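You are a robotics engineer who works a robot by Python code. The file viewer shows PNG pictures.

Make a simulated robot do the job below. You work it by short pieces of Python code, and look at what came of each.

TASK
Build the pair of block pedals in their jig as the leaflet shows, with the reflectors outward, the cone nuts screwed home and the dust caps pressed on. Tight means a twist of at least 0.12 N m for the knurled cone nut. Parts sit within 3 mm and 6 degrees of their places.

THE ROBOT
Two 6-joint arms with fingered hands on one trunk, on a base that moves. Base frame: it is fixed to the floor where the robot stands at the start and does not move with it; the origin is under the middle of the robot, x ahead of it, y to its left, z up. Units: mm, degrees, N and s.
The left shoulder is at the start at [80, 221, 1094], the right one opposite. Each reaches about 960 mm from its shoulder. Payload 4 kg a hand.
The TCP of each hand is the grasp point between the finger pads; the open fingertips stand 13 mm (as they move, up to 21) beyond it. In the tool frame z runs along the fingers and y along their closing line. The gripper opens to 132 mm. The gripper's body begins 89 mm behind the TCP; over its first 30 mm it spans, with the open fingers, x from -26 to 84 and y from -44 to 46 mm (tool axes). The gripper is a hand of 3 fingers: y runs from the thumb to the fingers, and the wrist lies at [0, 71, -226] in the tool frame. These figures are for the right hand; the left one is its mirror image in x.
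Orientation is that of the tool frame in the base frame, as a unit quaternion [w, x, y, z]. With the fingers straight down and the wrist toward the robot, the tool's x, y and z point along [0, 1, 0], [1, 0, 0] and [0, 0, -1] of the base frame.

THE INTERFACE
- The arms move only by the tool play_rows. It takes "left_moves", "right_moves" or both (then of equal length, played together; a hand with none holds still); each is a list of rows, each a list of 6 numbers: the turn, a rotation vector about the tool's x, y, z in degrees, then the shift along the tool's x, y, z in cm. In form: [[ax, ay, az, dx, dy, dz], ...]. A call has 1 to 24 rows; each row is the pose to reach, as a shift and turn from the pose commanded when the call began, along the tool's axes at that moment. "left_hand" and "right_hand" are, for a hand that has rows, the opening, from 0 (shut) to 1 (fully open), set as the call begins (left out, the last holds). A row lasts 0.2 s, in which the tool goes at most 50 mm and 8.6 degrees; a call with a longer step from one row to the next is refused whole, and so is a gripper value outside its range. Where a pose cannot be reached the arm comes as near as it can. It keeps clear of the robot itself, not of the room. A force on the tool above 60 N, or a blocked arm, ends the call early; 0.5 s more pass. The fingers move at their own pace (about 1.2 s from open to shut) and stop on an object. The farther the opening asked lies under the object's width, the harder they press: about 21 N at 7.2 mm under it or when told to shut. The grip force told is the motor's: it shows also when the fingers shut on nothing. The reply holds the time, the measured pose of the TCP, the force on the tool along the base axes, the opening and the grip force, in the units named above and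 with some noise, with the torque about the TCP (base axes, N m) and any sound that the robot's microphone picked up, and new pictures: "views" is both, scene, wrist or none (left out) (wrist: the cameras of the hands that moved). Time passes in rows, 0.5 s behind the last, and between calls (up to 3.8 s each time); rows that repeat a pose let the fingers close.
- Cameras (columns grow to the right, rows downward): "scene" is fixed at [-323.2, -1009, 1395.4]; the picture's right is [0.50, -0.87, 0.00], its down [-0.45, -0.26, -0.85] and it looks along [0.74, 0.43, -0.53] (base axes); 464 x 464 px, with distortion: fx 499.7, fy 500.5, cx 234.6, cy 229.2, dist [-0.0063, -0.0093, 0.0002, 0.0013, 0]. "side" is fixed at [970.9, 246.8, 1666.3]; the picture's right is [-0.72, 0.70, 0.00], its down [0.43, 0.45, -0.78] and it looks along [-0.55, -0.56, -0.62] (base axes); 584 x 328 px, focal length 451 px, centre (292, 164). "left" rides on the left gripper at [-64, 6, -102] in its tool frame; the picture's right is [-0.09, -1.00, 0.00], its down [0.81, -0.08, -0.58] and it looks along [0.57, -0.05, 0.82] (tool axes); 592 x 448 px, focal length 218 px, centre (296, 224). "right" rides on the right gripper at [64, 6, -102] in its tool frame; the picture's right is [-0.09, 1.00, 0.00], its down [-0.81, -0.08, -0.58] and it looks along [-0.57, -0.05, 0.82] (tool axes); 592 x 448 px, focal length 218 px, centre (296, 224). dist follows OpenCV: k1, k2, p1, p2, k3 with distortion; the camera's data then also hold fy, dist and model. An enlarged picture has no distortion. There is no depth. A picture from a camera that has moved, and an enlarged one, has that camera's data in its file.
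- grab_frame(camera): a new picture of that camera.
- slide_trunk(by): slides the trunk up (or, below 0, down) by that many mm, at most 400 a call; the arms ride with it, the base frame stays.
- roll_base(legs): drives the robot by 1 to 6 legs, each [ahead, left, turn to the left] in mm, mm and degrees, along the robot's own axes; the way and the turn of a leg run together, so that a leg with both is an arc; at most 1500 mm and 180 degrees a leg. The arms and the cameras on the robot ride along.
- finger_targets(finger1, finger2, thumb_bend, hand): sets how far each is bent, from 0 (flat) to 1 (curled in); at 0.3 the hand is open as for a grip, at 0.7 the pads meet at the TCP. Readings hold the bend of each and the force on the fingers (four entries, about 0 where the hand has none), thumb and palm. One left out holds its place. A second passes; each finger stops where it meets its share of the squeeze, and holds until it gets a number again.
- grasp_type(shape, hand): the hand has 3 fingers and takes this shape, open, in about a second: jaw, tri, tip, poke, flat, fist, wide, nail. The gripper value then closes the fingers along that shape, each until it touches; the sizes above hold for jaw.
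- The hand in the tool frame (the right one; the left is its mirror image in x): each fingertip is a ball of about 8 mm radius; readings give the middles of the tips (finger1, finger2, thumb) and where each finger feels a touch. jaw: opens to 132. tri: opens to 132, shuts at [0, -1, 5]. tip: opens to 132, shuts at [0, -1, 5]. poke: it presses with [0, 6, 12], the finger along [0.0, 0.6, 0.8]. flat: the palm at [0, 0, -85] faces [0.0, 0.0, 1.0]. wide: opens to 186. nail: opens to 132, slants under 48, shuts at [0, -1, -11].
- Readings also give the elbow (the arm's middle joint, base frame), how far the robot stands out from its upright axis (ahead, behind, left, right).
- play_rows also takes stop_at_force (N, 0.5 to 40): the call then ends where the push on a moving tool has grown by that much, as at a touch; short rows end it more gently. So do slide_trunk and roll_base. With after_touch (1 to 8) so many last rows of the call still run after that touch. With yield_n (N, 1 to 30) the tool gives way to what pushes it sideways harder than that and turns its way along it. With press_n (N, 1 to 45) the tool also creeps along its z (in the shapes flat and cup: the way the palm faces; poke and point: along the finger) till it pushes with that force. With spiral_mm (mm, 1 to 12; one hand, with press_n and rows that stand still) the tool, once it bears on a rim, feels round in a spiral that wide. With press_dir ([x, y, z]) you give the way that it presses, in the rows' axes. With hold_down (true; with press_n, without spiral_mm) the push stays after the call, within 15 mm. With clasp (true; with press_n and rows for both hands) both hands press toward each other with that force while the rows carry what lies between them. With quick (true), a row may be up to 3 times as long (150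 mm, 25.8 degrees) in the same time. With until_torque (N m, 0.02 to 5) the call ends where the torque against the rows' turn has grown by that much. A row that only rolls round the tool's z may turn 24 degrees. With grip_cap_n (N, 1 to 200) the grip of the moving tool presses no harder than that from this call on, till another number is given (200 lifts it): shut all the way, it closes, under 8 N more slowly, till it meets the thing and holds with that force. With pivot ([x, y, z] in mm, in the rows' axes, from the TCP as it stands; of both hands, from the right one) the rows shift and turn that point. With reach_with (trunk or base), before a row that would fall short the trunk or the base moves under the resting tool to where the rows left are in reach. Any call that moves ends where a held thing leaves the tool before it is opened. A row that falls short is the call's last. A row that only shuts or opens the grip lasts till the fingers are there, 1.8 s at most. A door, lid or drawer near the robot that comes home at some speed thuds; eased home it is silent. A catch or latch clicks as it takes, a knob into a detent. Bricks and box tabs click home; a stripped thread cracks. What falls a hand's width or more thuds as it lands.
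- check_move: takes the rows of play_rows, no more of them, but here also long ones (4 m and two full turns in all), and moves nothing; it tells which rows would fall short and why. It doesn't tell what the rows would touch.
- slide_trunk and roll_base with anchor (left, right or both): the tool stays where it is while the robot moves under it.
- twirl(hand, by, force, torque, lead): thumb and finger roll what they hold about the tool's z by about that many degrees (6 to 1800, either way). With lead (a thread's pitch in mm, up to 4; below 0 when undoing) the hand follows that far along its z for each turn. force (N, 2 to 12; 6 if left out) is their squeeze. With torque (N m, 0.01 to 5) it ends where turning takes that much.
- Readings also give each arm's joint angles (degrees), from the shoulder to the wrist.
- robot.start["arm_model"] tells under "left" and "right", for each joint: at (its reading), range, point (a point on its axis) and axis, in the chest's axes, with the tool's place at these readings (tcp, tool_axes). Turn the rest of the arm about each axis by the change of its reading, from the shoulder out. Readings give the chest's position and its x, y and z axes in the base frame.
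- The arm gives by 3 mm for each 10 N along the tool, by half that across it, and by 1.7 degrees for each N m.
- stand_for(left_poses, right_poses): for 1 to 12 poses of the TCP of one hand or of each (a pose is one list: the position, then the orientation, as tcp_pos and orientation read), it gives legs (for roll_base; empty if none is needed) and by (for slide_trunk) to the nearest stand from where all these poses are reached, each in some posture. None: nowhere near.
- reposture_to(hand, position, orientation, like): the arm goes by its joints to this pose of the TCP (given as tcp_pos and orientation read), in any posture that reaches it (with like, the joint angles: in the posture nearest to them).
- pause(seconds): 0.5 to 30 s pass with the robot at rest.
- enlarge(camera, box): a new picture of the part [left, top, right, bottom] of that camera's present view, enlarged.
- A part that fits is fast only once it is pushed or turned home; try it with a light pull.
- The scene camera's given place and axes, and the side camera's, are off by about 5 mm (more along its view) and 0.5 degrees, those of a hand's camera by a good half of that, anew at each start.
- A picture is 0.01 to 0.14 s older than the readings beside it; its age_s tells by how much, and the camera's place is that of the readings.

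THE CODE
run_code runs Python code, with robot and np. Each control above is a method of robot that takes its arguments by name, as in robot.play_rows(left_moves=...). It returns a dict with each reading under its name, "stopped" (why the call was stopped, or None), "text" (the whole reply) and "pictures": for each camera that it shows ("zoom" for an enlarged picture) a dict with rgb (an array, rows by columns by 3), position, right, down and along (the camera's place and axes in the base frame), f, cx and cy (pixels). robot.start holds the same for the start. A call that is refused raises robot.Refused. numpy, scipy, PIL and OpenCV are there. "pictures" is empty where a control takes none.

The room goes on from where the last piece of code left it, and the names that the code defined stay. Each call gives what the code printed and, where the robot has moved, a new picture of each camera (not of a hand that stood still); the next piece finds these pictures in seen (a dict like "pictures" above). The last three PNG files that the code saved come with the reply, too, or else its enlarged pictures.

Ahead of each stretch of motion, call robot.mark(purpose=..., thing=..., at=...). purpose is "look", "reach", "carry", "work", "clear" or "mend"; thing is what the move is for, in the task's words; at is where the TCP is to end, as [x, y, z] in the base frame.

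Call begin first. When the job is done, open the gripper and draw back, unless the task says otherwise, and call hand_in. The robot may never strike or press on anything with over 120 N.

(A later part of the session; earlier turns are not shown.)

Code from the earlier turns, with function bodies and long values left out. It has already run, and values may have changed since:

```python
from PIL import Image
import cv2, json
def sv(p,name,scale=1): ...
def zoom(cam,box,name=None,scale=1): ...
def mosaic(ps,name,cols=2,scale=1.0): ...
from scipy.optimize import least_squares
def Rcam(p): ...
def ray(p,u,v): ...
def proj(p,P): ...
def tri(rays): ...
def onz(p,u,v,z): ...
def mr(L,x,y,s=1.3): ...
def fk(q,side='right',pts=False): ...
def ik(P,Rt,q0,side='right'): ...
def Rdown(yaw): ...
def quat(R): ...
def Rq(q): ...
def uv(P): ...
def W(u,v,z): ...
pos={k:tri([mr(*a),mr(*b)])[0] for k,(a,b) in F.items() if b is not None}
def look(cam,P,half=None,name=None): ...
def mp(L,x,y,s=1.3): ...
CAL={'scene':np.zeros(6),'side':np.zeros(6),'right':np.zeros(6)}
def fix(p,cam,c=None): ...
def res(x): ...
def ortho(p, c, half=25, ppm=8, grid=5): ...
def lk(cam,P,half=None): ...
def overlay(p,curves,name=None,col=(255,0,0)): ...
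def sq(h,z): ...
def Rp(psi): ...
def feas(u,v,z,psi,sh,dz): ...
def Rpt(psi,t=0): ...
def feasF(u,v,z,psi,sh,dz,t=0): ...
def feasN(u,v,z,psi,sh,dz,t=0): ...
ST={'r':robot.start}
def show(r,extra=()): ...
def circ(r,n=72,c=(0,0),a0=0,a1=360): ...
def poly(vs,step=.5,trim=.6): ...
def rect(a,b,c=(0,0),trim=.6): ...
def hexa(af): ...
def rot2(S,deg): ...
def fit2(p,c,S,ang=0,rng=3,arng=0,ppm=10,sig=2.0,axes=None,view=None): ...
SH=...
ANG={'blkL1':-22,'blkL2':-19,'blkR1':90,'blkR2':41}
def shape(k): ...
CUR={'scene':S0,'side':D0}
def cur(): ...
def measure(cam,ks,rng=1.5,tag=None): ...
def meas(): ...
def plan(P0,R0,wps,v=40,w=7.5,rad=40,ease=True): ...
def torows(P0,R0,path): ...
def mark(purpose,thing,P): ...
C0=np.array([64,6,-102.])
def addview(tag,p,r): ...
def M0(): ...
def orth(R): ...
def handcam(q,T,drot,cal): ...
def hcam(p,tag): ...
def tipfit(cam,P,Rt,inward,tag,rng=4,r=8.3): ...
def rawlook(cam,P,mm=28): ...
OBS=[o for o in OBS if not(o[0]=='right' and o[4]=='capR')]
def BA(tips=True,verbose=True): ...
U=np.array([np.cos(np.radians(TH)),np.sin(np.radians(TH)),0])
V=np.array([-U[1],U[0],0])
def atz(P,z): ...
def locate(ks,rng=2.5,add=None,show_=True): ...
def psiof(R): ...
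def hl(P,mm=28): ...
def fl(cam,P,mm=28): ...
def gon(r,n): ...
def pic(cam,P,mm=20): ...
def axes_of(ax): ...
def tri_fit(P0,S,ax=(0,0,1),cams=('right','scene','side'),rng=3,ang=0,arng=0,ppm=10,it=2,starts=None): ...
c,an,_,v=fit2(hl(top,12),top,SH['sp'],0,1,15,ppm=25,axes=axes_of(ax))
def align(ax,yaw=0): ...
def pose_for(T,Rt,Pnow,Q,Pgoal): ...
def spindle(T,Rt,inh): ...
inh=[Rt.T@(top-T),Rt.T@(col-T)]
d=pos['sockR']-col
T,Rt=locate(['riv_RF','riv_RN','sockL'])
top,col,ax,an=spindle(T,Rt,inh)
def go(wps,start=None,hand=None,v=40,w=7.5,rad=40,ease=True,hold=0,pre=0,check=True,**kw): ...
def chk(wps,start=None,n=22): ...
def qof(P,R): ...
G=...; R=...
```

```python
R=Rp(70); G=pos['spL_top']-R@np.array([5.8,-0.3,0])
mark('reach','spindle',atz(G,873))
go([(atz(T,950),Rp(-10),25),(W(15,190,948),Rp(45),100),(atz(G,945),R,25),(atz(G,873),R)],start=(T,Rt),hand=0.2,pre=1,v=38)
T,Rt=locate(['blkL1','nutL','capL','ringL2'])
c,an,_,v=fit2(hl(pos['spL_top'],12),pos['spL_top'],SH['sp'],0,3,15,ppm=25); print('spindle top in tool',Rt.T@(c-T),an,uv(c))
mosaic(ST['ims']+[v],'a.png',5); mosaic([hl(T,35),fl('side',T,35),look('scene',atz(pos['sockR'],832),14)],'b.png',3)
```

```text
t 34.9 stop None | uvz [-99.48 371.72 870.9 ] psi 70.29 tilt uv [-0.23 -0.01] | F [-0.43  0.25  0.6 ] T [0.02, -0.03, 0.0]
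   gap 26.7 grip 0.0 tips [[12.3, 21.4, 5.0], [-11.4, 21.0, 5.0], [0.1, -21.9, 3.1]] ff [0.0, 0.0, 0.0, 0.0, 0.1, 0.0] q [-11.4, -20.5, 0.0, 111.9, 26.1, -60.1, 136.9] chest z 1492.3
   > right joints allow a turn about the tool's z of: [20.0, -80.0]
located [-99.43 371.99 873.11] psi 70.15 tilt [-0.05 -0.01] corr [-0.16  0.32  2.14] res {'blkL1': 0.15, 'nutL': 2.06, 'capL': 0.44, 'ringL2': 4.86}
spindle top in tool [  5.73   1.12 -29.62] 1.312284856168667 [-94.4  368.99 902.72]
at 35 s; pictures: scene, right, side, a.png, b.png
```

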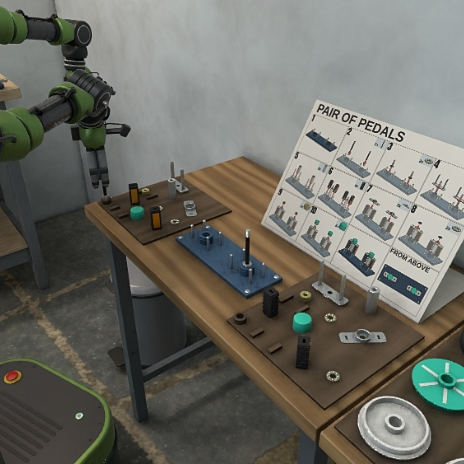

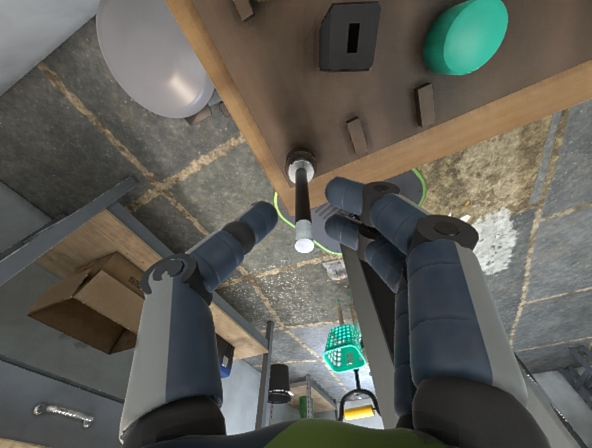

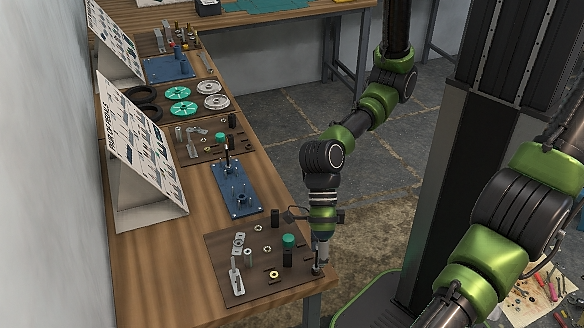

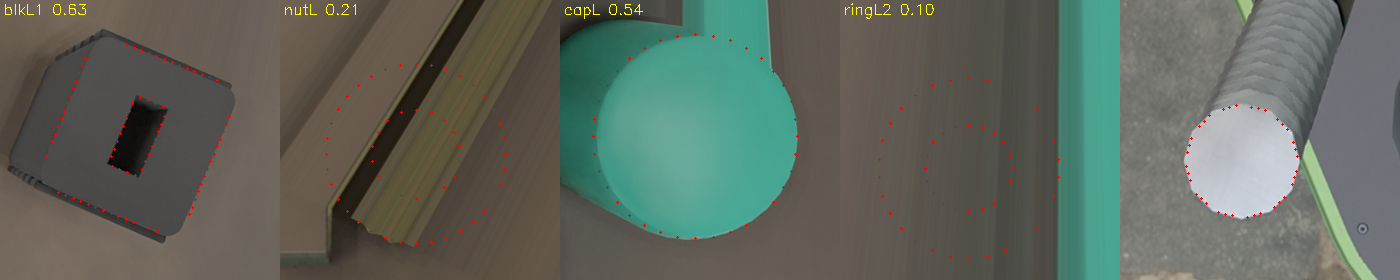

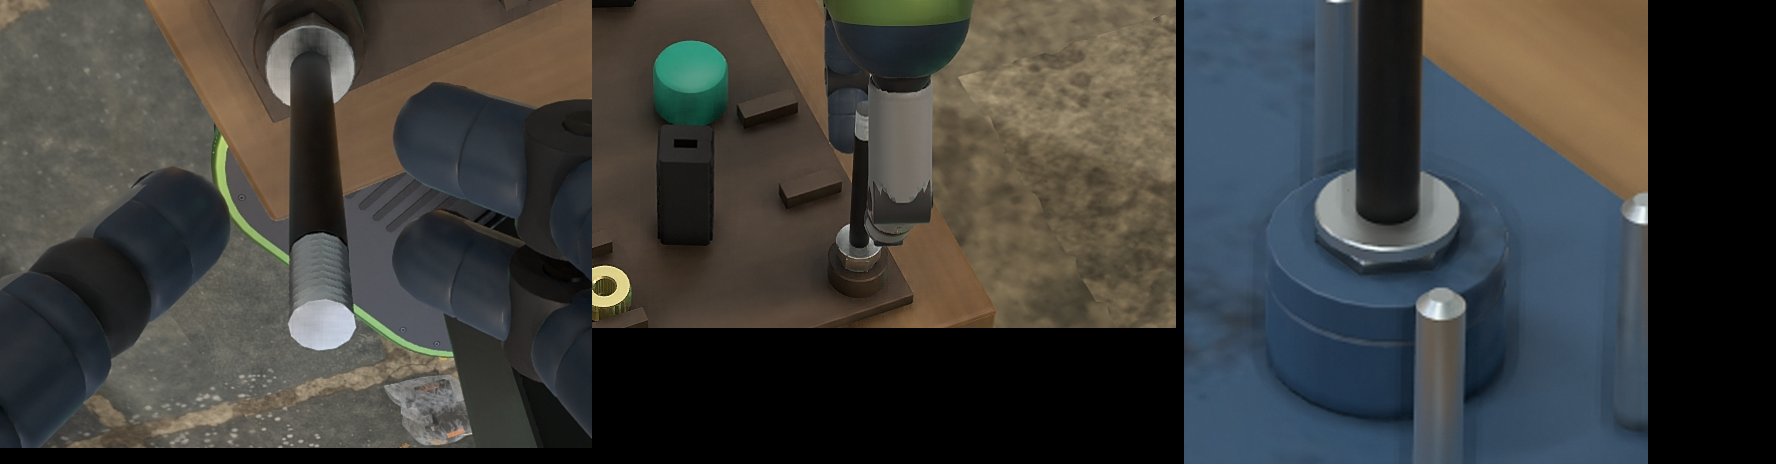

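```python
def inview(pf,P,rad):
    h,w=pf['rgb'].shape[:2]; X=np.array([P+rad*d for d in (U,-U,V,-V)])
    if ((X-pf['position'])@pf['along']).min()<20: return False
    px=proj(pf,X); return px.min()>2 and px[:,0].max()<w-3 and px[:,1].max()<h-3
MINS={'sock':.55,'blk':.45,'cap':.4,'nut':.55,'tube':.4,'ring':.55,'riv':.62,'sp':.55}
def locate(ks,rng=2.5,add=None,show_=True):
    p0=cur(); r=ST['r']; T0=np.array(r['right_tcp_pos'],float)
    Rt=orth(Rcam(p0)).T@M0(); T0=(4*T0+(p0['position']-Rt@C0))/5
    pf0=handcam(p0,T0,np.zeros(3),CAL['right'])[0]
    ob=[];ims=[]
    for k in ks:
        if not inview(pf0,pos[k],np.abs(shape(k)[:,:2]).max()): continue
        p=rawlook('right',pos[k]); pf=handcam(p,T0,np.zeros(3),CAL['right'])[0]
        c,an,s,v=fit2(pf,pos[k],shape(k),ANG.get(k,0),rng,0)
        cv2.putText(v,'%s %.2f'%(k,s),(3,14),0,.5,(255,255,0),1); ims.append(v)
        if s>[b for a,b in MINS.items() if k.startswith(a)][0] and np.linalg.norm(c-pos[k])<rng*1.1: ob.append(('right',{a:b for a,b in p.items() if a!='rgb'},*proj(pf,c),k,add))
    def res(x):
        r=[]
        for o in ob:
            pf=handcam(o[1],T0+x[:3],x[3:],CAL['right'])[0]; d=(pos[o[4]]-pf['position'])@pf['along']
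            r+=list((proj(pf,pos[o[4]])-o[2:4])*d/pf['f']/.15)
        return np.r_[r,x[:3]/.5,x[3:]/.04]
    s=least_squares(res,np.zeros(6),loss='soft_l1',f_scale=2)
    s=least_squares(res,s.x,loss='cauchy',f_scale=3)
    T=T0+s.x[:3]; Rt=handcam(p0,T,s.x[3:],CAL['right'])[1]
    ST['pose']=(T,Rt); ST['dr']=s.x[3:]; ST['ims']=ims
    e=np.linalg.norm(s.fun[:-6].reshape(-1,2),axis=1)*.15
    if show_: print('located',uv(T),'psi %.2f'%psiof(Rt),'tilt',np.degrees([Rt[:,2]@U,Rt[:,2]@V]),'corr',s.x[:3],'res',dict(zip([o[4] for o in ob],np.round(e,2).tolist())))
    if add: addview(add,p0,r); OBS.extend([o for o,ee in zip(ob,e) if ee<.8])
    return T,Rt
SH['sp']=circ(3.95,36); SP12=gon(4.05,12)
T,Rt=locate(['blkL1','spL_top'],rng=3.5)
c,an,_,v=fit2(hl(pos['spL_top'],12),pos['spL_top'],SP12,0,3,15,ppm=25); print('spindle top in tool',Rt.T@(c-T),an,uv(c),uv(pos['spL_top']))
c2,_,_,v2=fit2(hl(atz(c,826.5),16),atz(c,826.5),circ(9),0,3); print('collar in tool',Rt.T@(c2-T),uv(c2))
mosaic(ST['ims']+[v,v2],'a.png',5)
```

```text
located [-99.61 371.44 871.04] psi 70.16 tilt [-0.07  0.  ] corr [-0.54 -0.12  0.07] res {'blkL1': 0.06, 'spL_top': 0.11}
spindle top in tool [  7.58   1.17 -31.69] -3.1206287418901226 [-92.84 367.77 902.72] [-92.87 367.71 902.72]
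collar in tool [ 7.77  1.16 44.53] [-92.75 367.71 826.5 ]
at 35 s; pictures: a.png
```

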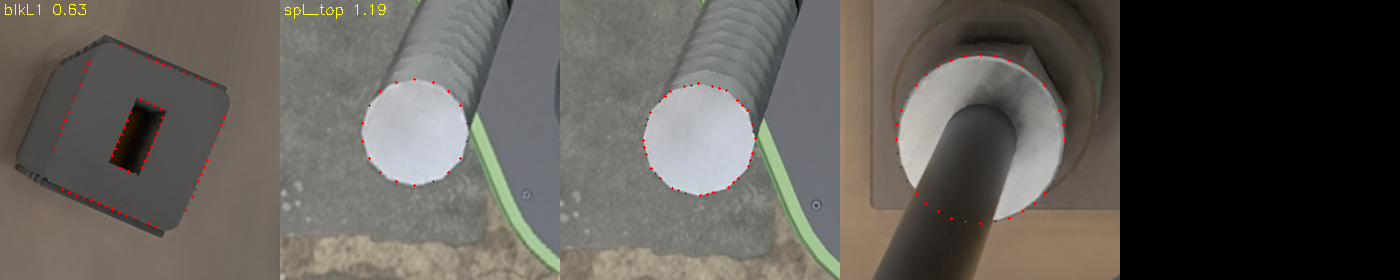

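```python
row=[0,0,0,0.185,0.125,0.1]
r=show(robot.play_rows(right_moves=[row]*5,right_hand=0.0,grip_cap_n=10))
T,Rt=locate(['blkL1'])
SP12=gon(4.0,12)
c,an,_,v=fit2(hl(pos['spL_top'],12),pos['spL_top']+[0,0,1.5],SP12,0,3,15,ppm=25); print('spindle top in tool',Rt.T@(c-T),an,uv(c))
mosaic([hl(T,35),v,look('scene',atz(c,822),13)],'b.png',3)
```

```text
t 36.4 stop None | uvz [-97.78 369.72 870.2 ] psi 70.29 tilt uv [-0.11 -0.  ] | F [0.54 0.01 0.9 ] T [0.0, 0.03, -0.01]
   gap 0.7 grip 6.9 tips [[11.7, 10.9, 4.8], [-12.7, 6.1, 4.8], [0.6, -9.7, 3.7]] ff [0.6, 0.0, 0.0, 0.0, 0.6, 0.0] q [-11.0, -20.5, 0.0, 111.8, 26.3, -60.2, 136.4] chest z 1492.3
   > right_mean force: [0.46, 0.02, -0.12]
   > right_touch: [[7.1, 4.9, 5.3], -, [5.0, -2.5, 4.3]]
   > right joints allow a turn about the tool's z of: [20.0, -80.0]
located [-98.12 370.05 870.11] psi 70.18 tilt [-0.16 -0.1 ] corr [-0.47  0.46 -0.03] res {'blkL1': 0.04}
spindle top in tool [  7.53   1.48 -34.13] -7.380030036126291 [-91.44 366.16 904.22]
at 36 s; pictures: scene, right, side, b.png
```

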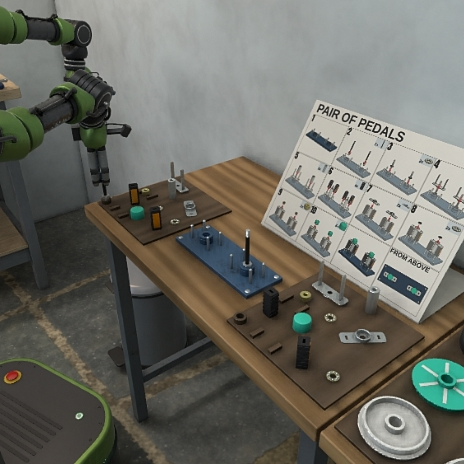

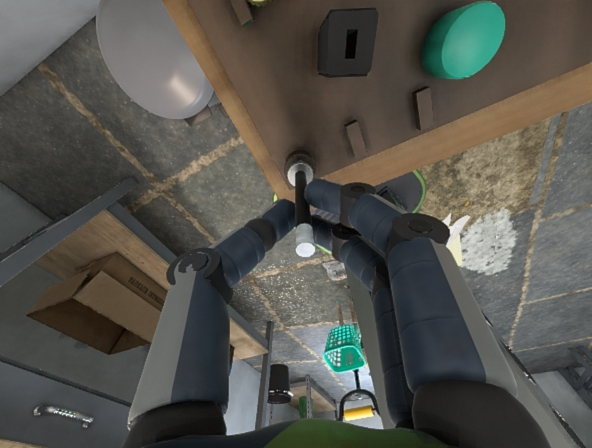

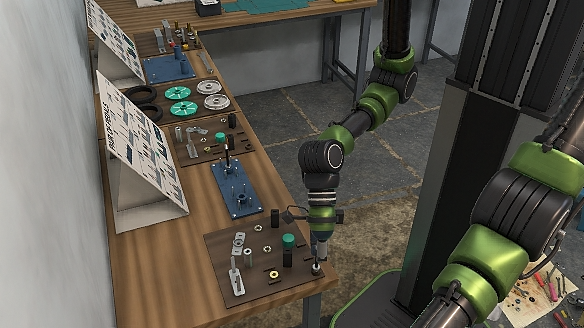

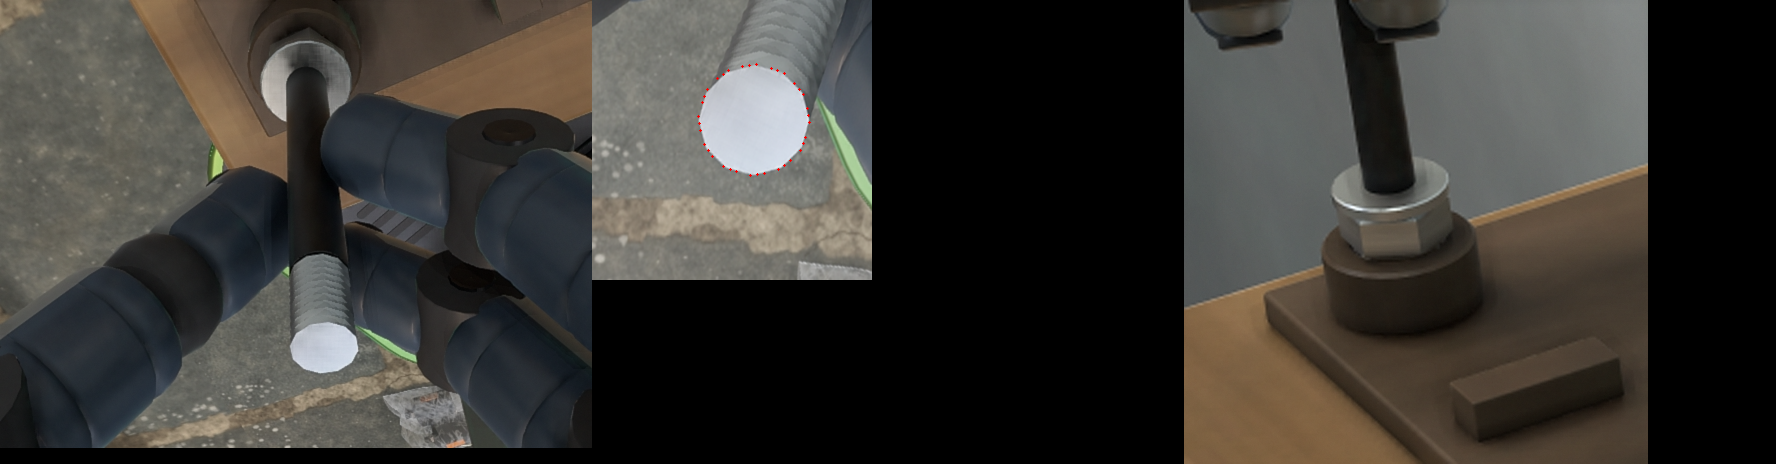

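```python
r=show(robot.pause(seconds=0.6))
T,Rt=locate(['blkL1'])
c,an,_,v=fit2(hl(pos['spL_top'],12),pos['spL_top']+[0,0,1.0],SP12,0,3,15,ppm=25); print('spindle top in tool',Rt.T@(c-T),an,uv(c))
mosaic([hl(T,35),v,look('scene',atz(c,822),13)],'b.png',3)
```

```text
t 37.0 stop None | uvz [-97.79 369.49 869.9 ] psi 70.29 tilt uv [-0.11 -0.  ] | F [0.32 0.02 0.1 ] T [-0.01, 0.0, -0.02]
   gap 0.2 grip 9.9 tips [[11.6, 9.8, 5.7], [-12.2, 3.4, 2.6], [0.4, -5.8, 3.1]] ff [6.9, 0.0, 0.1, 0.0, 7.6, 0.1] q [-11.0, -20.5, 0.0, 111.7, 26.3, -60.2, 136.4] chest z 1492.3
   > right_mean force: [-0.36, 0.08, 0.17]
   > right_touch: [[7.9, 5.9, 4.3], -, [2.8, -0.9, 3.1]]
located [-98.17 369.83 869.81] psi 70.17 tilt [-0.17 -0.12] corr [-0.5   0.49 -0.03] res {'blkL1': 0.04}
spindle top in tool [  2.2   -1.1  -33.92] 5.183454967190249 [-95.62 370.19 903.72]
at 37 s; pictures: scene, side, b.png
```

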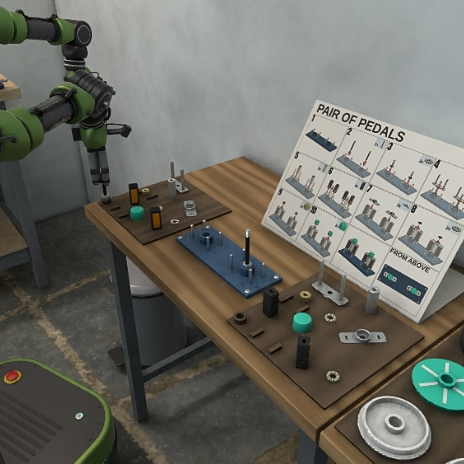

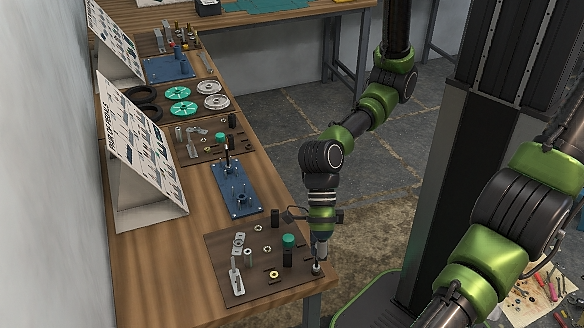

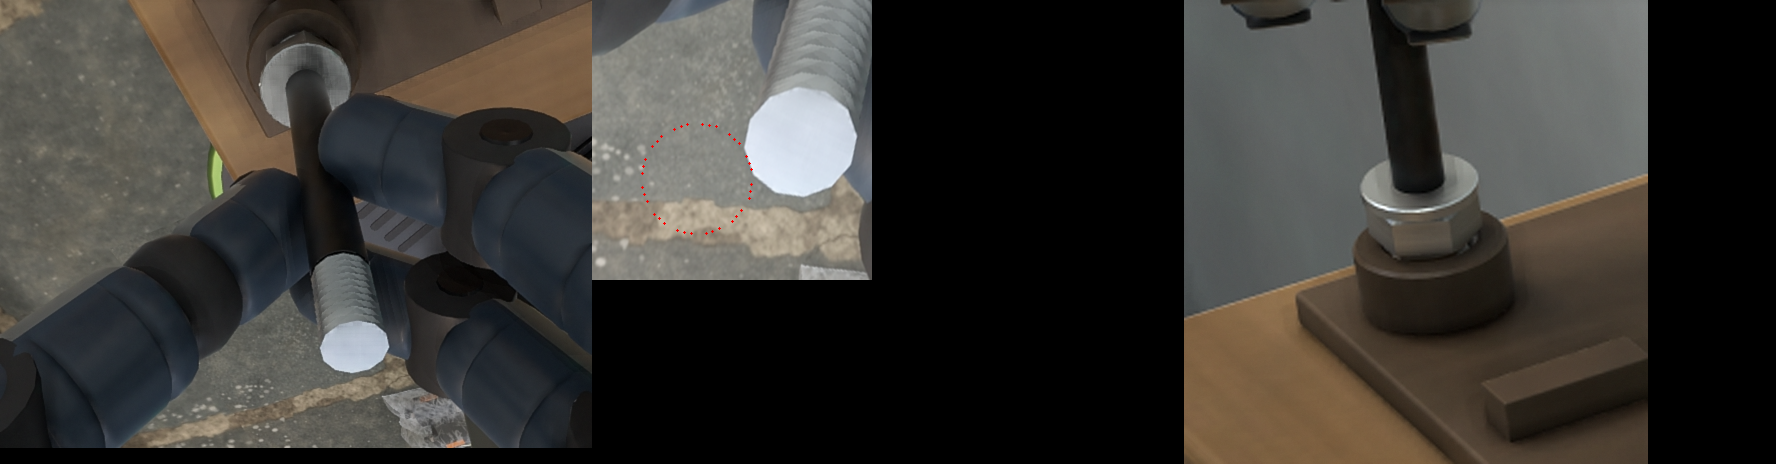

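```python
R=Rp(10); G=pos['sockL']-R@np.array([4.5,-1.5,0])
mark('carry','spindle',atz(G,875))
go([(atz(T,940),Rt,30),(W(5,200,938),Rp(42),90),(atz(G,930),R,18),(atz(G,897),R)],start=(T,Rt),v=30,w=6)
T,Rt=locate(['riv_LF','riv_LN','riv_RF','riv_RN','ringL1','blkL2'])
ph=hl(T+[0,0,-30],45);ps_=fl('scene',T+[0,0,-30],50);pd=fl('side',T+[0,0,-30],50)
mosaic([ph,ps_,pd,look('scene',atz(pos['sockL'],840),14)],'b.png',2)
```

```text
t 41.0 stop None | uvz [ -0.25  71.47 897.1 ] psi 9.89 tilt uv [ 0.26 -0.01] | F [ 0.57  0.45 -0.6 ] T [0.02, -0.02, 0.04]
   gap 0.2 grip 9.7 tips [[12.5, 9.2, 4.9], [-12.2, 3.4, 2.6], [0.4, -5.8, 3.1]] ff [7.9, 0.0, 0.0, 0.0, 8.8, 0.0] q [45.4, -16.0, 0.0, 112.8, 23.1, -63.2, 143.0] chest z 1492.3
   > right_touch: [[7.1, 5.2, 5.1], -, [2.9, -1.1, 4.7]]
   > right joints allow a turn about the tool's z of: [20.0, -80.0]
located [ -1.06  71.83 897.38] psi 9.89 tilt [ 0.19 -0.15] corr [-0.91  0.56  0.34] res {'riv_LF': 0.03, 'ringL1': 0.04, 'blkL2': 0.05}
at 41 s; pictures: scene, right, side, b.png
```

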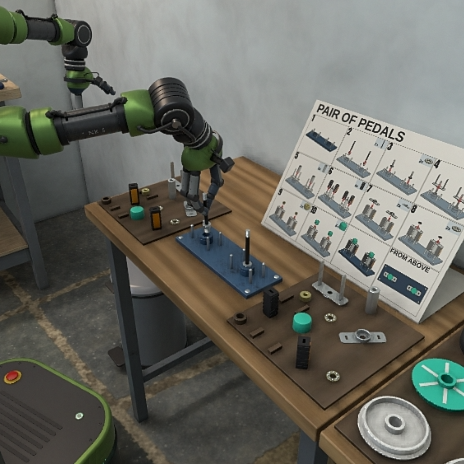

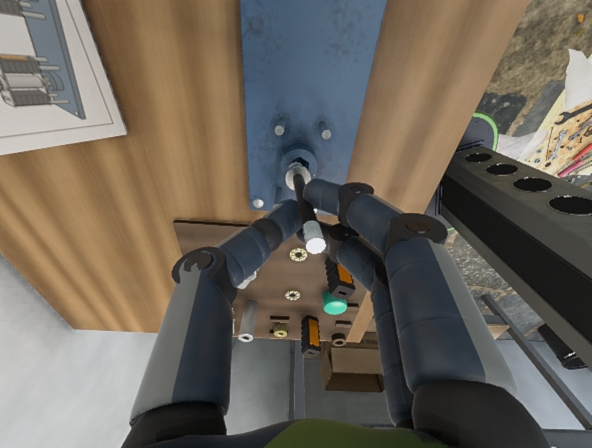

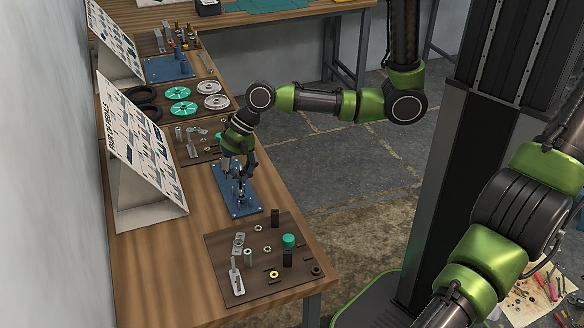

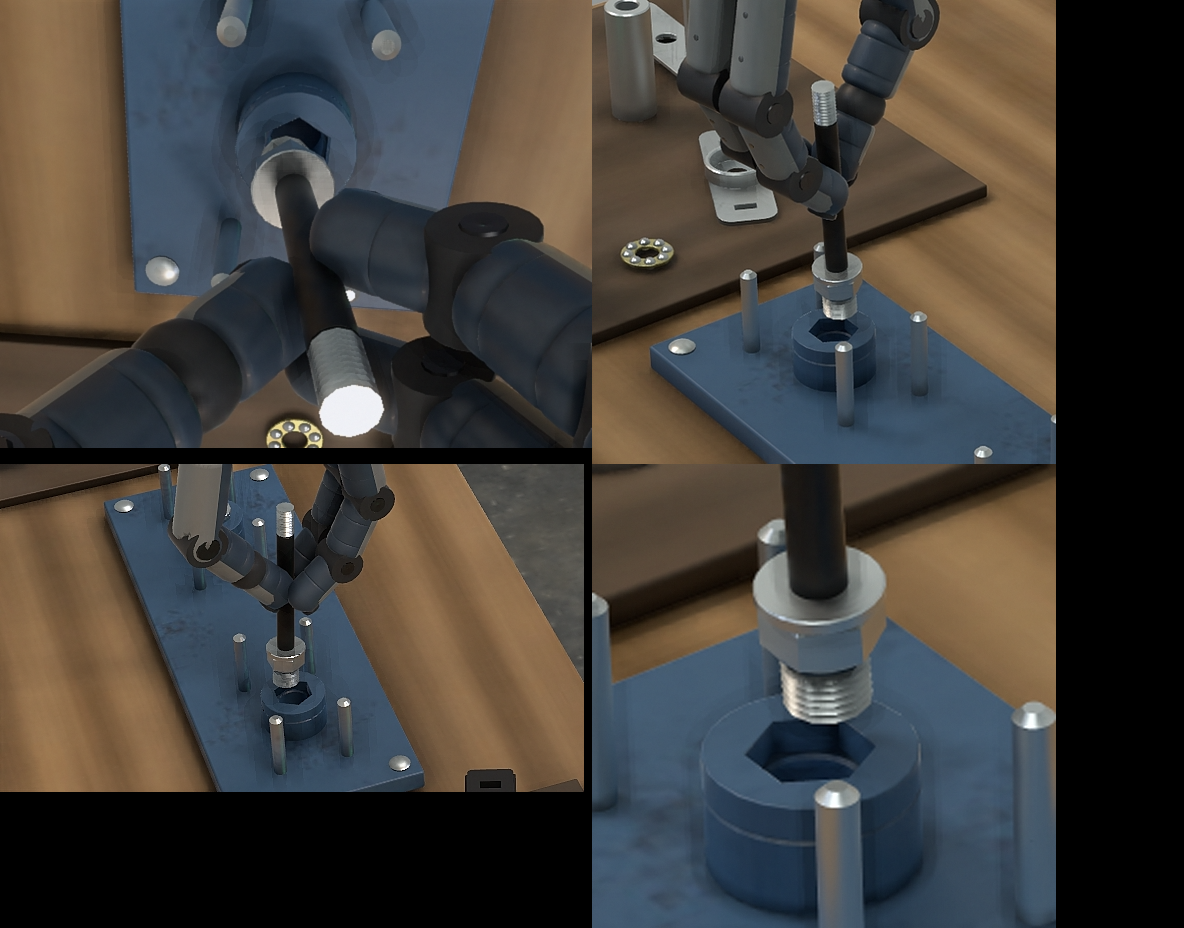

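```python
def spindle(T,Rt,inh):
    top0=T+Rt@inh[0]; col0=T+Rt@inh[1]; ax=top0-col0
    top,i1,_=tri_fit(top0,circ(3.97,36),ax,rng=2); col,i2,_=tri_fit(col0,circ(9,60),ax,rng=2.5)
    ax=top-col; L=np.linalg.norm(ax); ax/=L
    c,an,_,v=fit2(hl(top,10),top,SP12,0,1,15,ppm=25,axes=axes_of(ax)); print('len %.1f'%L,'lean uv',np.degrees([ax@U,ax@V]),'12gon %.1f'%an)
    mosaic(i1+i2+[v],'a.png',4); return top,col,ax,an
top0,e=tri([ray(ph,351,411),ray(ps_,823-592,86),ray(pd,285,508-464)]);print(uv(top0),e)
col0,e=tri([ray(ph,292,188),ray(ps_,837-592,267),ray(pd,285,650-464)]);print(uv(col0),e)
top,col,ax,an=spindle(T,Rt,[Rt.T@(top0-T),Rt.T@(col0-T)])
inh=[Rt.T@(top-T),Rt.T@(col-T)]
def hexcurves(col,ax,an):
    e1,e2=axes_of(ax); out=[]
    for k in range(6):
        a=np.radians(90+an+60*k); out.append([col-ax*h+8.66*(np.cos(a)*e1+np.sin(a)*e2) for h in np.linspace(2.5,8.5,4)])
    return out
Image.fromarray(np.hstack([overlay(fix(look('scene',col-[0,0,5],10),'scene'),hexcurves(col,ax,an)),overlay(fix(look('side',col-[0,0,5],14),'side'),hexcurves(col,ax,an))[:,:464].repeat(1,0).copy().take(np.clip(np.arange(464),0,327),0)])).save('b.png')
```

```text
[ -5.42  63.35 929.64] [0.1298553672590091, 0.2619564381793687, 0.17629507677843897]
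[  1.44  68.48 852.81] [0.5492354766966746, 0.5448550170724072, 0.377796640137422]
  fit [ -5.53  63.13 929.91] miss [0.04 0.05 0.03] ang [0.0, 0.0, 0.0] score [1.37, 0.86, 0.74]
  fit [  0.99  68.02 854.06] miss [0.05 0.04 0.04] ang [0.0, 0.0, 0.0] score [0.72, 0.88, 0.65]
len 76.3 lean uv [-4.9  -3.67] 12gon 4.4
at 41 s; pictures: a.png, b.png
```

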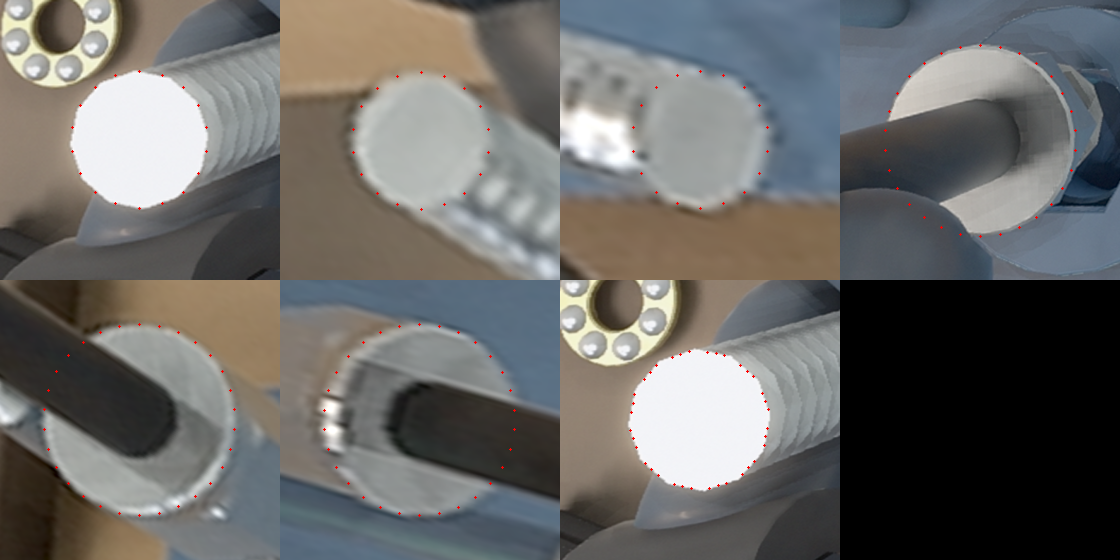

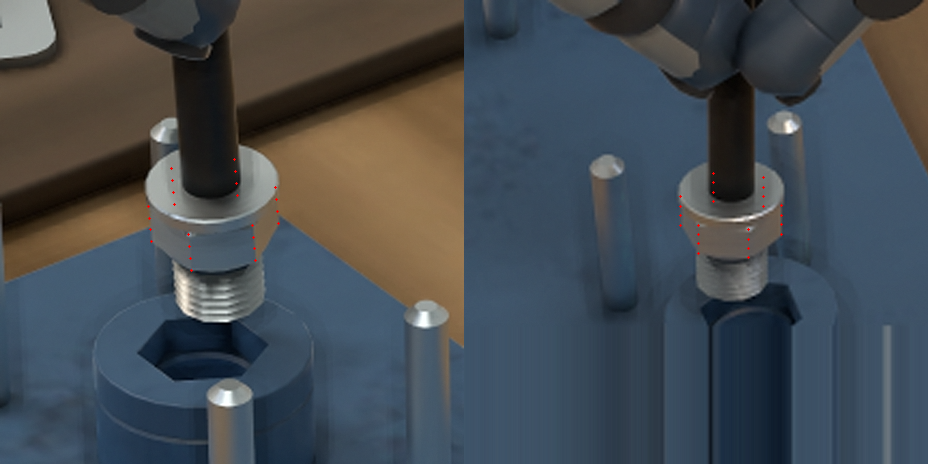

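```python
Q=align(ax,-an); G,R=pose_for(T,Rt,col,Q,atz(pos['sockL'],851))
go([(G,R)],start=(T,Rt),v=6,w=3)
T,Rt=locate(['riv_LF','riv_LN','ringL1','blkL2','ringL2'])
top,col,ax,an=spindle(T,Rt,inh)
```

```text
t 42.3 stop None | uvz [  0.72  78.49 895.7 ] psi 5.65 tilt uv [-4.92 -3.33] | F [-1.17 -0.05 -0.3 ] T [-0.03, -0.01, -0.01]
   gap 0.2 grip 10.0 tips [[12.5, 9.2, 4.9], [-12.2, 3.4, 2.6], [-0.4, -6.1, 3.9]] ff [7.6, 0.0, 0.1, 0.0, 8.6, 0.0] q [39.3, -14.1, 0.0, 111.7, 11.7, -64.5, 154.5] chest z 1492.3
   > right_touch: [[8.2, 5.1, 4.9], -, [3.0, -0.9, 4.5]]
   > right joints allow a turn about the tool's z of: [10.0, -80.0]
located [  0.87  77.52 894.51] psi 5.58 tilt [-4.97 -3.37] corr [-0.51 -0.82 -1.06] res {'riv_LF': 0.09, 'ringL1': 0.08, 'blkL2': 0.03, 'ringL2': 0.09}
  fit [ -1.19  71.09 927.85] miss [0.06 0.1  0.06] ang [0.0, 0.0, 0.0] score [1.38, 0.78, 0.64]
  fit [ -1.19  71.11 851.68] miss [0.07 0.07 0.04] ang [0.0, 0.0, 0.0] score [0.71, 0.94, 0.84]
len 76.2 lean uv [ 0.   -0.02] 12gon -0.1
at 42 s; pictures: scene, right, side, a.png
```

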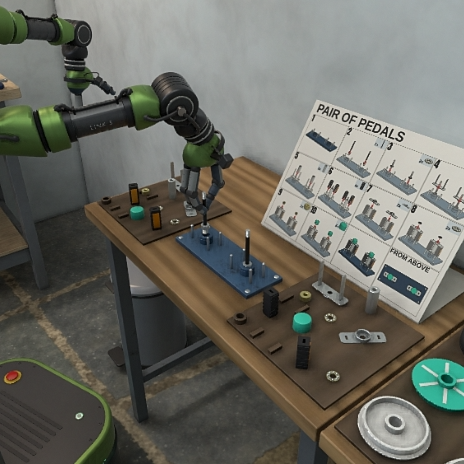

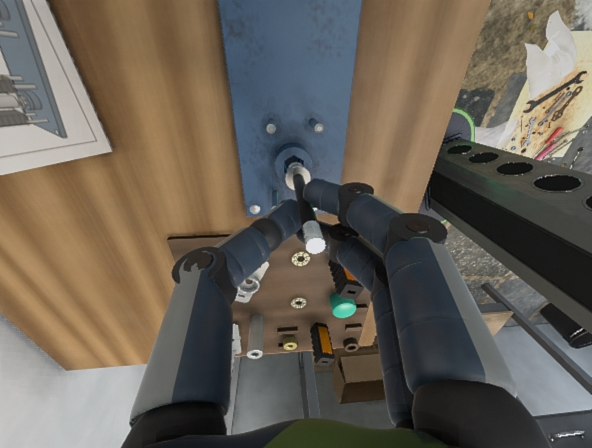

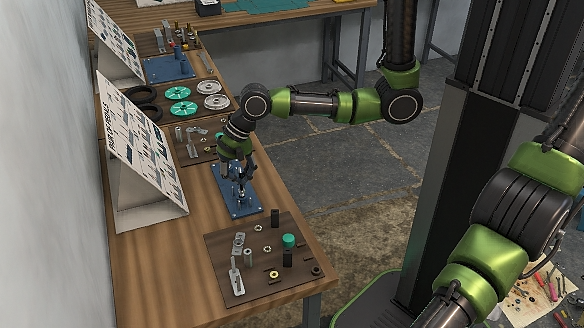

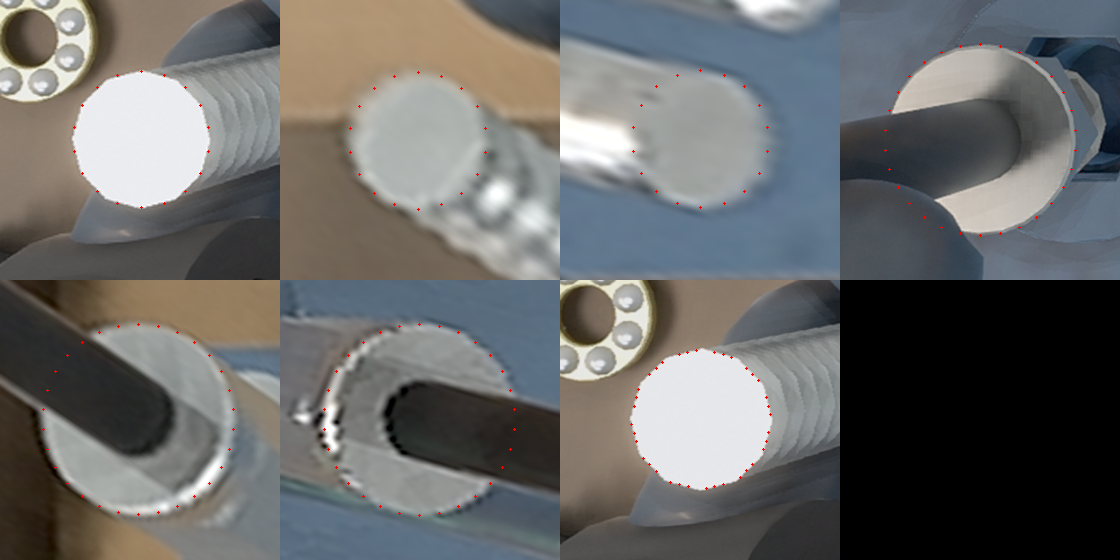

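```python
d=pos['sockL']-col; d[2]=0
mark('carry','spindle',T+d+[0,0,-21])
go([(T+d+[0,0,-3],Rt,1),(T+d+[0,0,-23],Rt)],start=(T,Rt),v=4,ease=False,stop_at_force=4)
T,Rt=locate(['riv_LF','riv_LN','ringL1','blkL2','ringL2'])
top,col,ax,an=spindle(T,Rt,inh)
mosaic([hl(T+[0,0,-45],30),look('scene',atz(pos['sockL'],832),14)],'b.png',2)
```

```text
t 44.4 stop stopped in row 6 (right hand): the force on the tool changed by as much as was asked; the commanded pose now lies on the row's line, as far along as the tool got | uvz [  1.91  75.63 874.9 ] psi 5.65 tilt uv [-4.88 -3.49] | F [-0.49 -0.64  1.4 ] T [0.01, -0.04, 0.0]
   gap 0.2 grip 10.2 tips [[11.6, 9.6, 4.9], [-12.2, 3.4, 2.6], [0.2, -6.4, 4.4]] ff [8.6, 0.1, 0.0, 0.0, 9.5, 0.1] q [39.4, -13.8, 0.0, 108.1, 12.1, -61.2, 153.5] chest z 1492.3
   > right_touch: [[8.1, 4.8, 5.3], -, [2.4, -1.9, 3.4]]
   > right joints allow a turn about the tool's z of: [10.0, -90.0]
   > stopped in row 6 (right hand): the force on the tool changed by as much as was asked; the commanded pose now lies on the row's line, as far along as the tool got
located [  2.27  75.66 874.77] psi 5.62 tilt [-4.87 -3.52] corr [-0.06  0.03 -0.26] res {'ringL1': 0.07, 'blkL2': 0.12, 'ringL2': 0.12}
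  fit [  1.49  69.68 907.79] miss [0.1  0.11 0.03] ang [0.0, 0.0, 0.0] score [1.4, 0.71, 0.88]
  fit [  0.03  69.64 831.49] miss [0.24 0.23 0.09] ang [0.0, 0.0, 0.0] score [0.88, 0.89, 1.02]
len 76.3 lean uv [1.1  0.03] 12gon 0.4
at 44 s; pictures: scene, right, side, a.png, b.png
```

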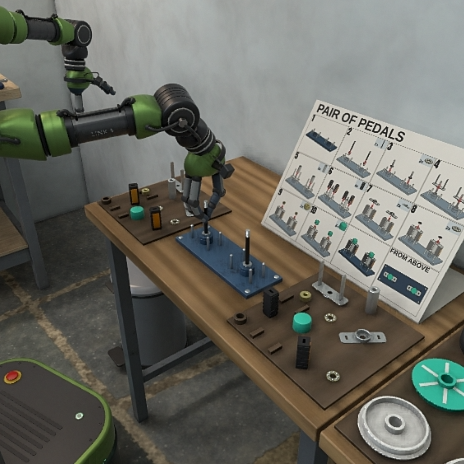

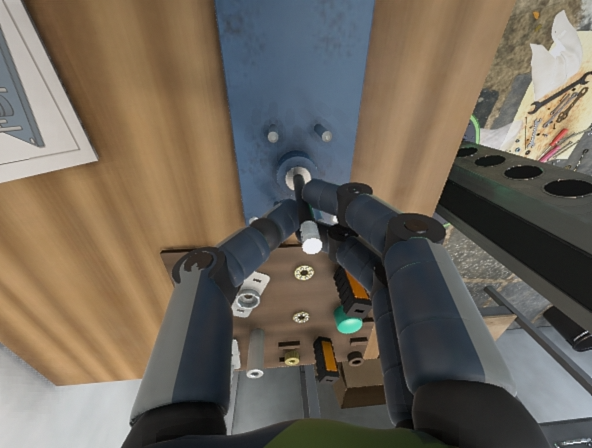

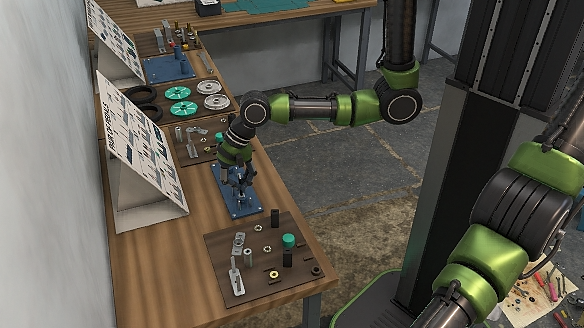

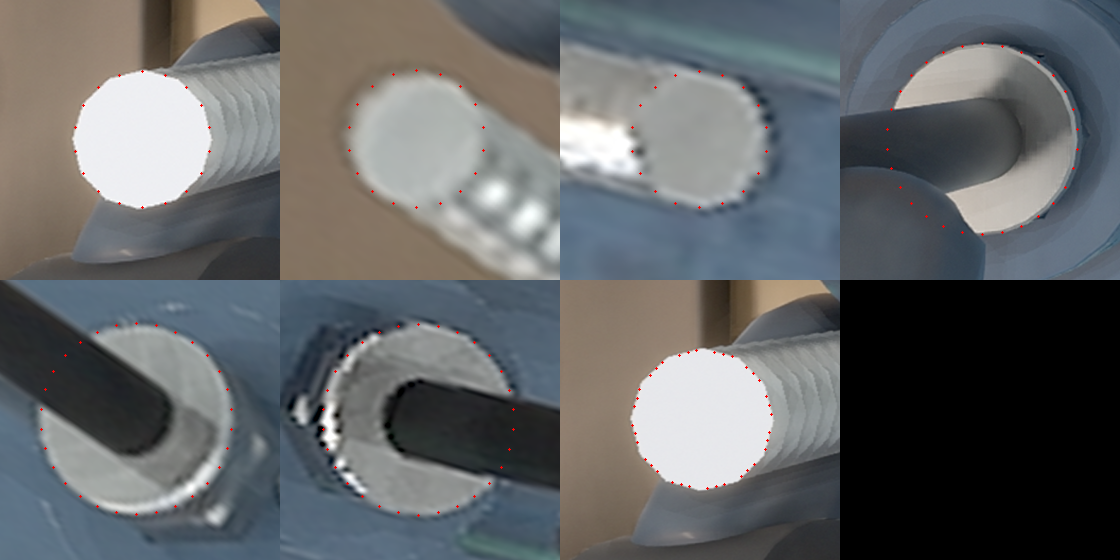

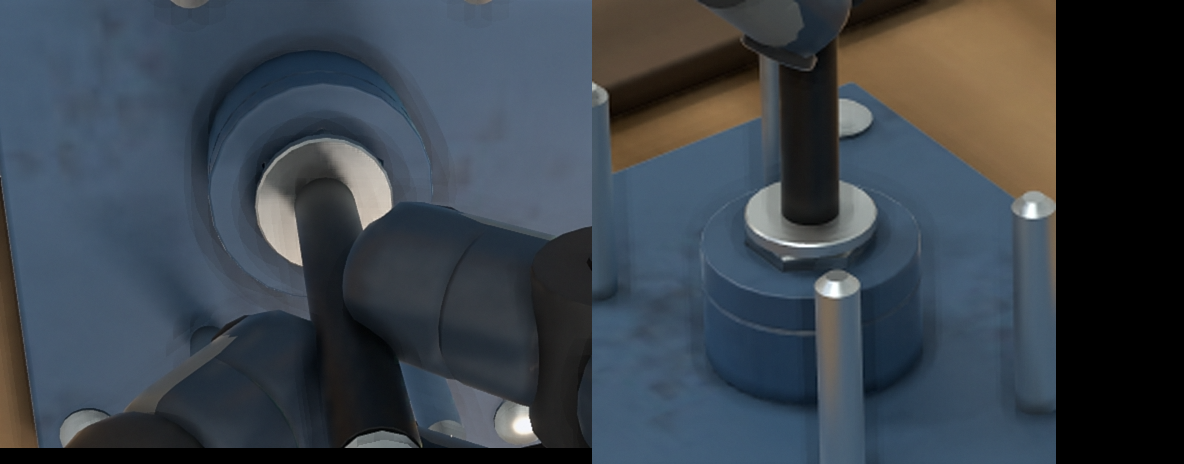

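```python
mark('clear','spindle',T)
r=show(robot.grasp_type(shape='nail',hand='right'))
R=Rp(70); G=pos['ringL2']
mark('reach','ball ring',atz(G,812))
go([(atz(T,935),Rp(10),25),(atz(G,930),R,40),(atz(G,880),R)],start=(T,Rt),hand=0.235,v=32,hold=2)
T,Rt=locate(['ringL2','ringL1','capL','blkL1','nutL','blkL2'])
mosaic([hl(T,45),fl('scene',T,45),fl('side',T,45)],'b.png',2)
```

```text
t 45.3 stop None | uvz [  3.02  76.09 873.9 ] psi 5.65 tilt uv [-4.82 -3.39] | F [-0.02 -0.22  0.3 ] T [-0.01, -0.03, 0.01]
   gap 131.4 grip 0.1 tips [[11.8, 70.3, 7.4], [-12.2, 69.6, 6.7], [0.0, -68.6, 6.8]] ff [0.1, 0.1, 0.0, 0.1, 0.0, 0.0] q [39.5, -13.8, 0.0, 108.0, 12.1, -61.2, 153.5] chest z 1492.3
t 48.7 stop None | uvz [ -5.44 257.19 879.3 ] psi 69.68 tilt uv [-0.58  0.22] | F [-0.38 -0.92  0.  ] T [-0.03, -0.01, -0.01]
   gap 30.3 grip 0.1 tips [[11.9, 24.0, -10.3], [-12.8, 23.3, -11.3], [-0.4, -24.2, -12.0]] ff [0.0, 0.0, 0.0, 0.0, 0.1, 0.0] q [18.0, -12.6, 0.0, 107.0, 36.9, -78.1, 112.5] chest z 1492.3
   > right_mean force: [0.34, -0.08, -0.45]
   > right joints allow a turn about the tool's z of: [50.0, -60.0]
located [ -6.1  258.17 879.39] psi 69.60 tilt [-0.45  0.23] corr [-0.55  0.83  0.15] res {'ringL2': 0.2, 'ringL1': 0.05, 'capL': 0.17, 'blkL1': 0.08, 'nutL': 0.09}
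at 49 s; pictures: scene, right, side, b.png
```

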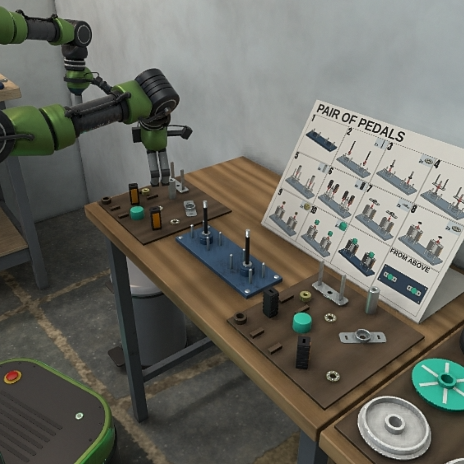

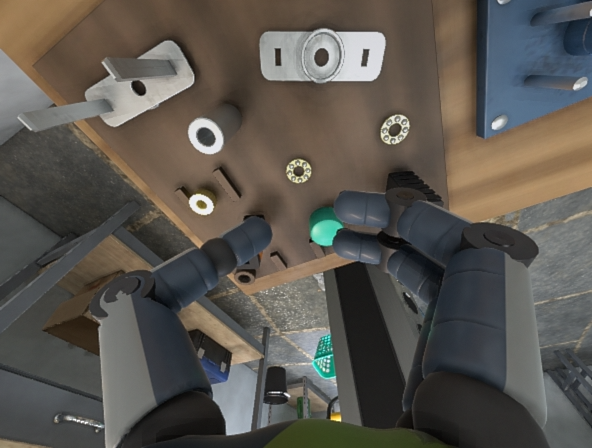

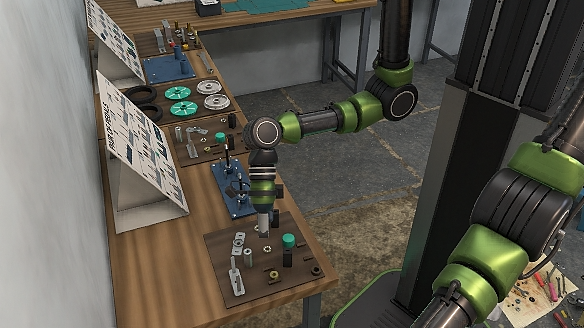

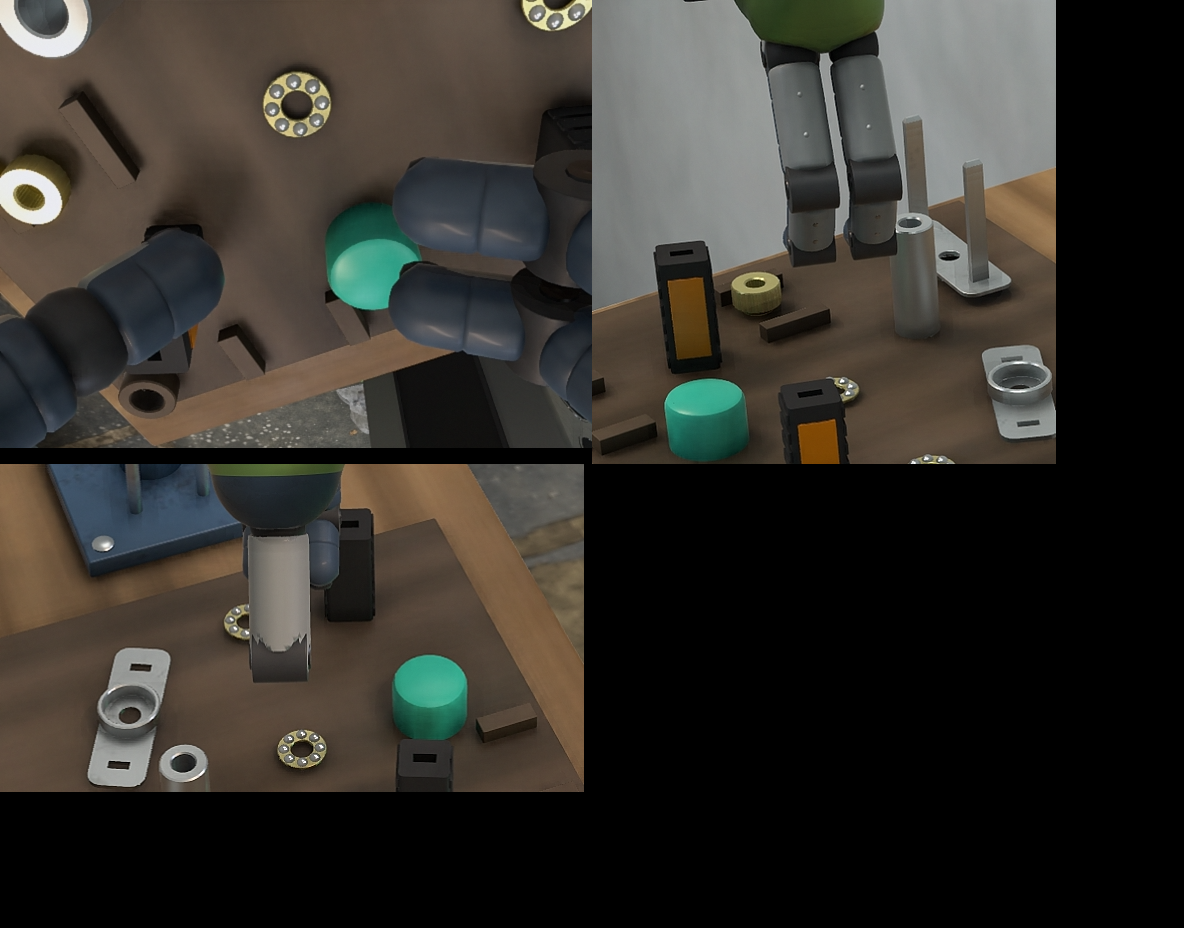

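```python
def intool(p,u,v,axis,val):
    T,Rt=ST['pose']; o,d=ray(p,u,v); o=Rt.T@(o-T); d=Rt.T@d; return o+d*(val-o[axis])/d[axis]
pf=handcam(CUR['right'],T,ST['dr'],CAL['right'])[0]
print('finger PIP',intool(pf,497,236,0,22),'outer',intool(pf,531,243,0,22),'DIP',intool(pf,409,193,0,21),'thumb joint',intool(pf,123,288,0,11),'outer',intool(pf,91,305,0,11))
for k in('blkL2','tubeL','blkL1','capL','nutL','endL'): print(k,Rt.T@(pos[k]-atz(pos['ringL2'],803)))
c,_,_,v=fit2(hl(pos['ringL2']),pos['ringL2'],SH['ring'],0,2); print(uv(c),uv(pos['ringL2']),Rt.T@(c-T))
pL=fl('scene',T+[0,0,5],22); sv(pL,'a.png',1.5); sv(hl(T+Rt@np.array([0,0,-8]),26),'b.png',1.5)
```

```text
finger PIP [ 22.    57.8  -49.61] outer [ 22.    64.04 -53.4 ] DIP [ 21.    45.67 -18.73] thumb joint [ 11.   -61.97 -50.87] outer [ 11.   -68.63 -57.1 ]
blkL2 [-19.57  83.39 -52.61]
tubeL [ 43.06 -46.92 -53.16]
blkL1 [-50.63 -46.69 -52.22]
capL [-53.28  20.69 -22.49]
nutL [-18.26 -85.13 -15.2 ]
endL [ 71.92  20.84 -11.78]
[ -7.89 259.94 808.69] [ -7.95 259.75 808.69] [-1.68 -0.96 70.71]
at 49 s; pictures: a.png, b.png
```

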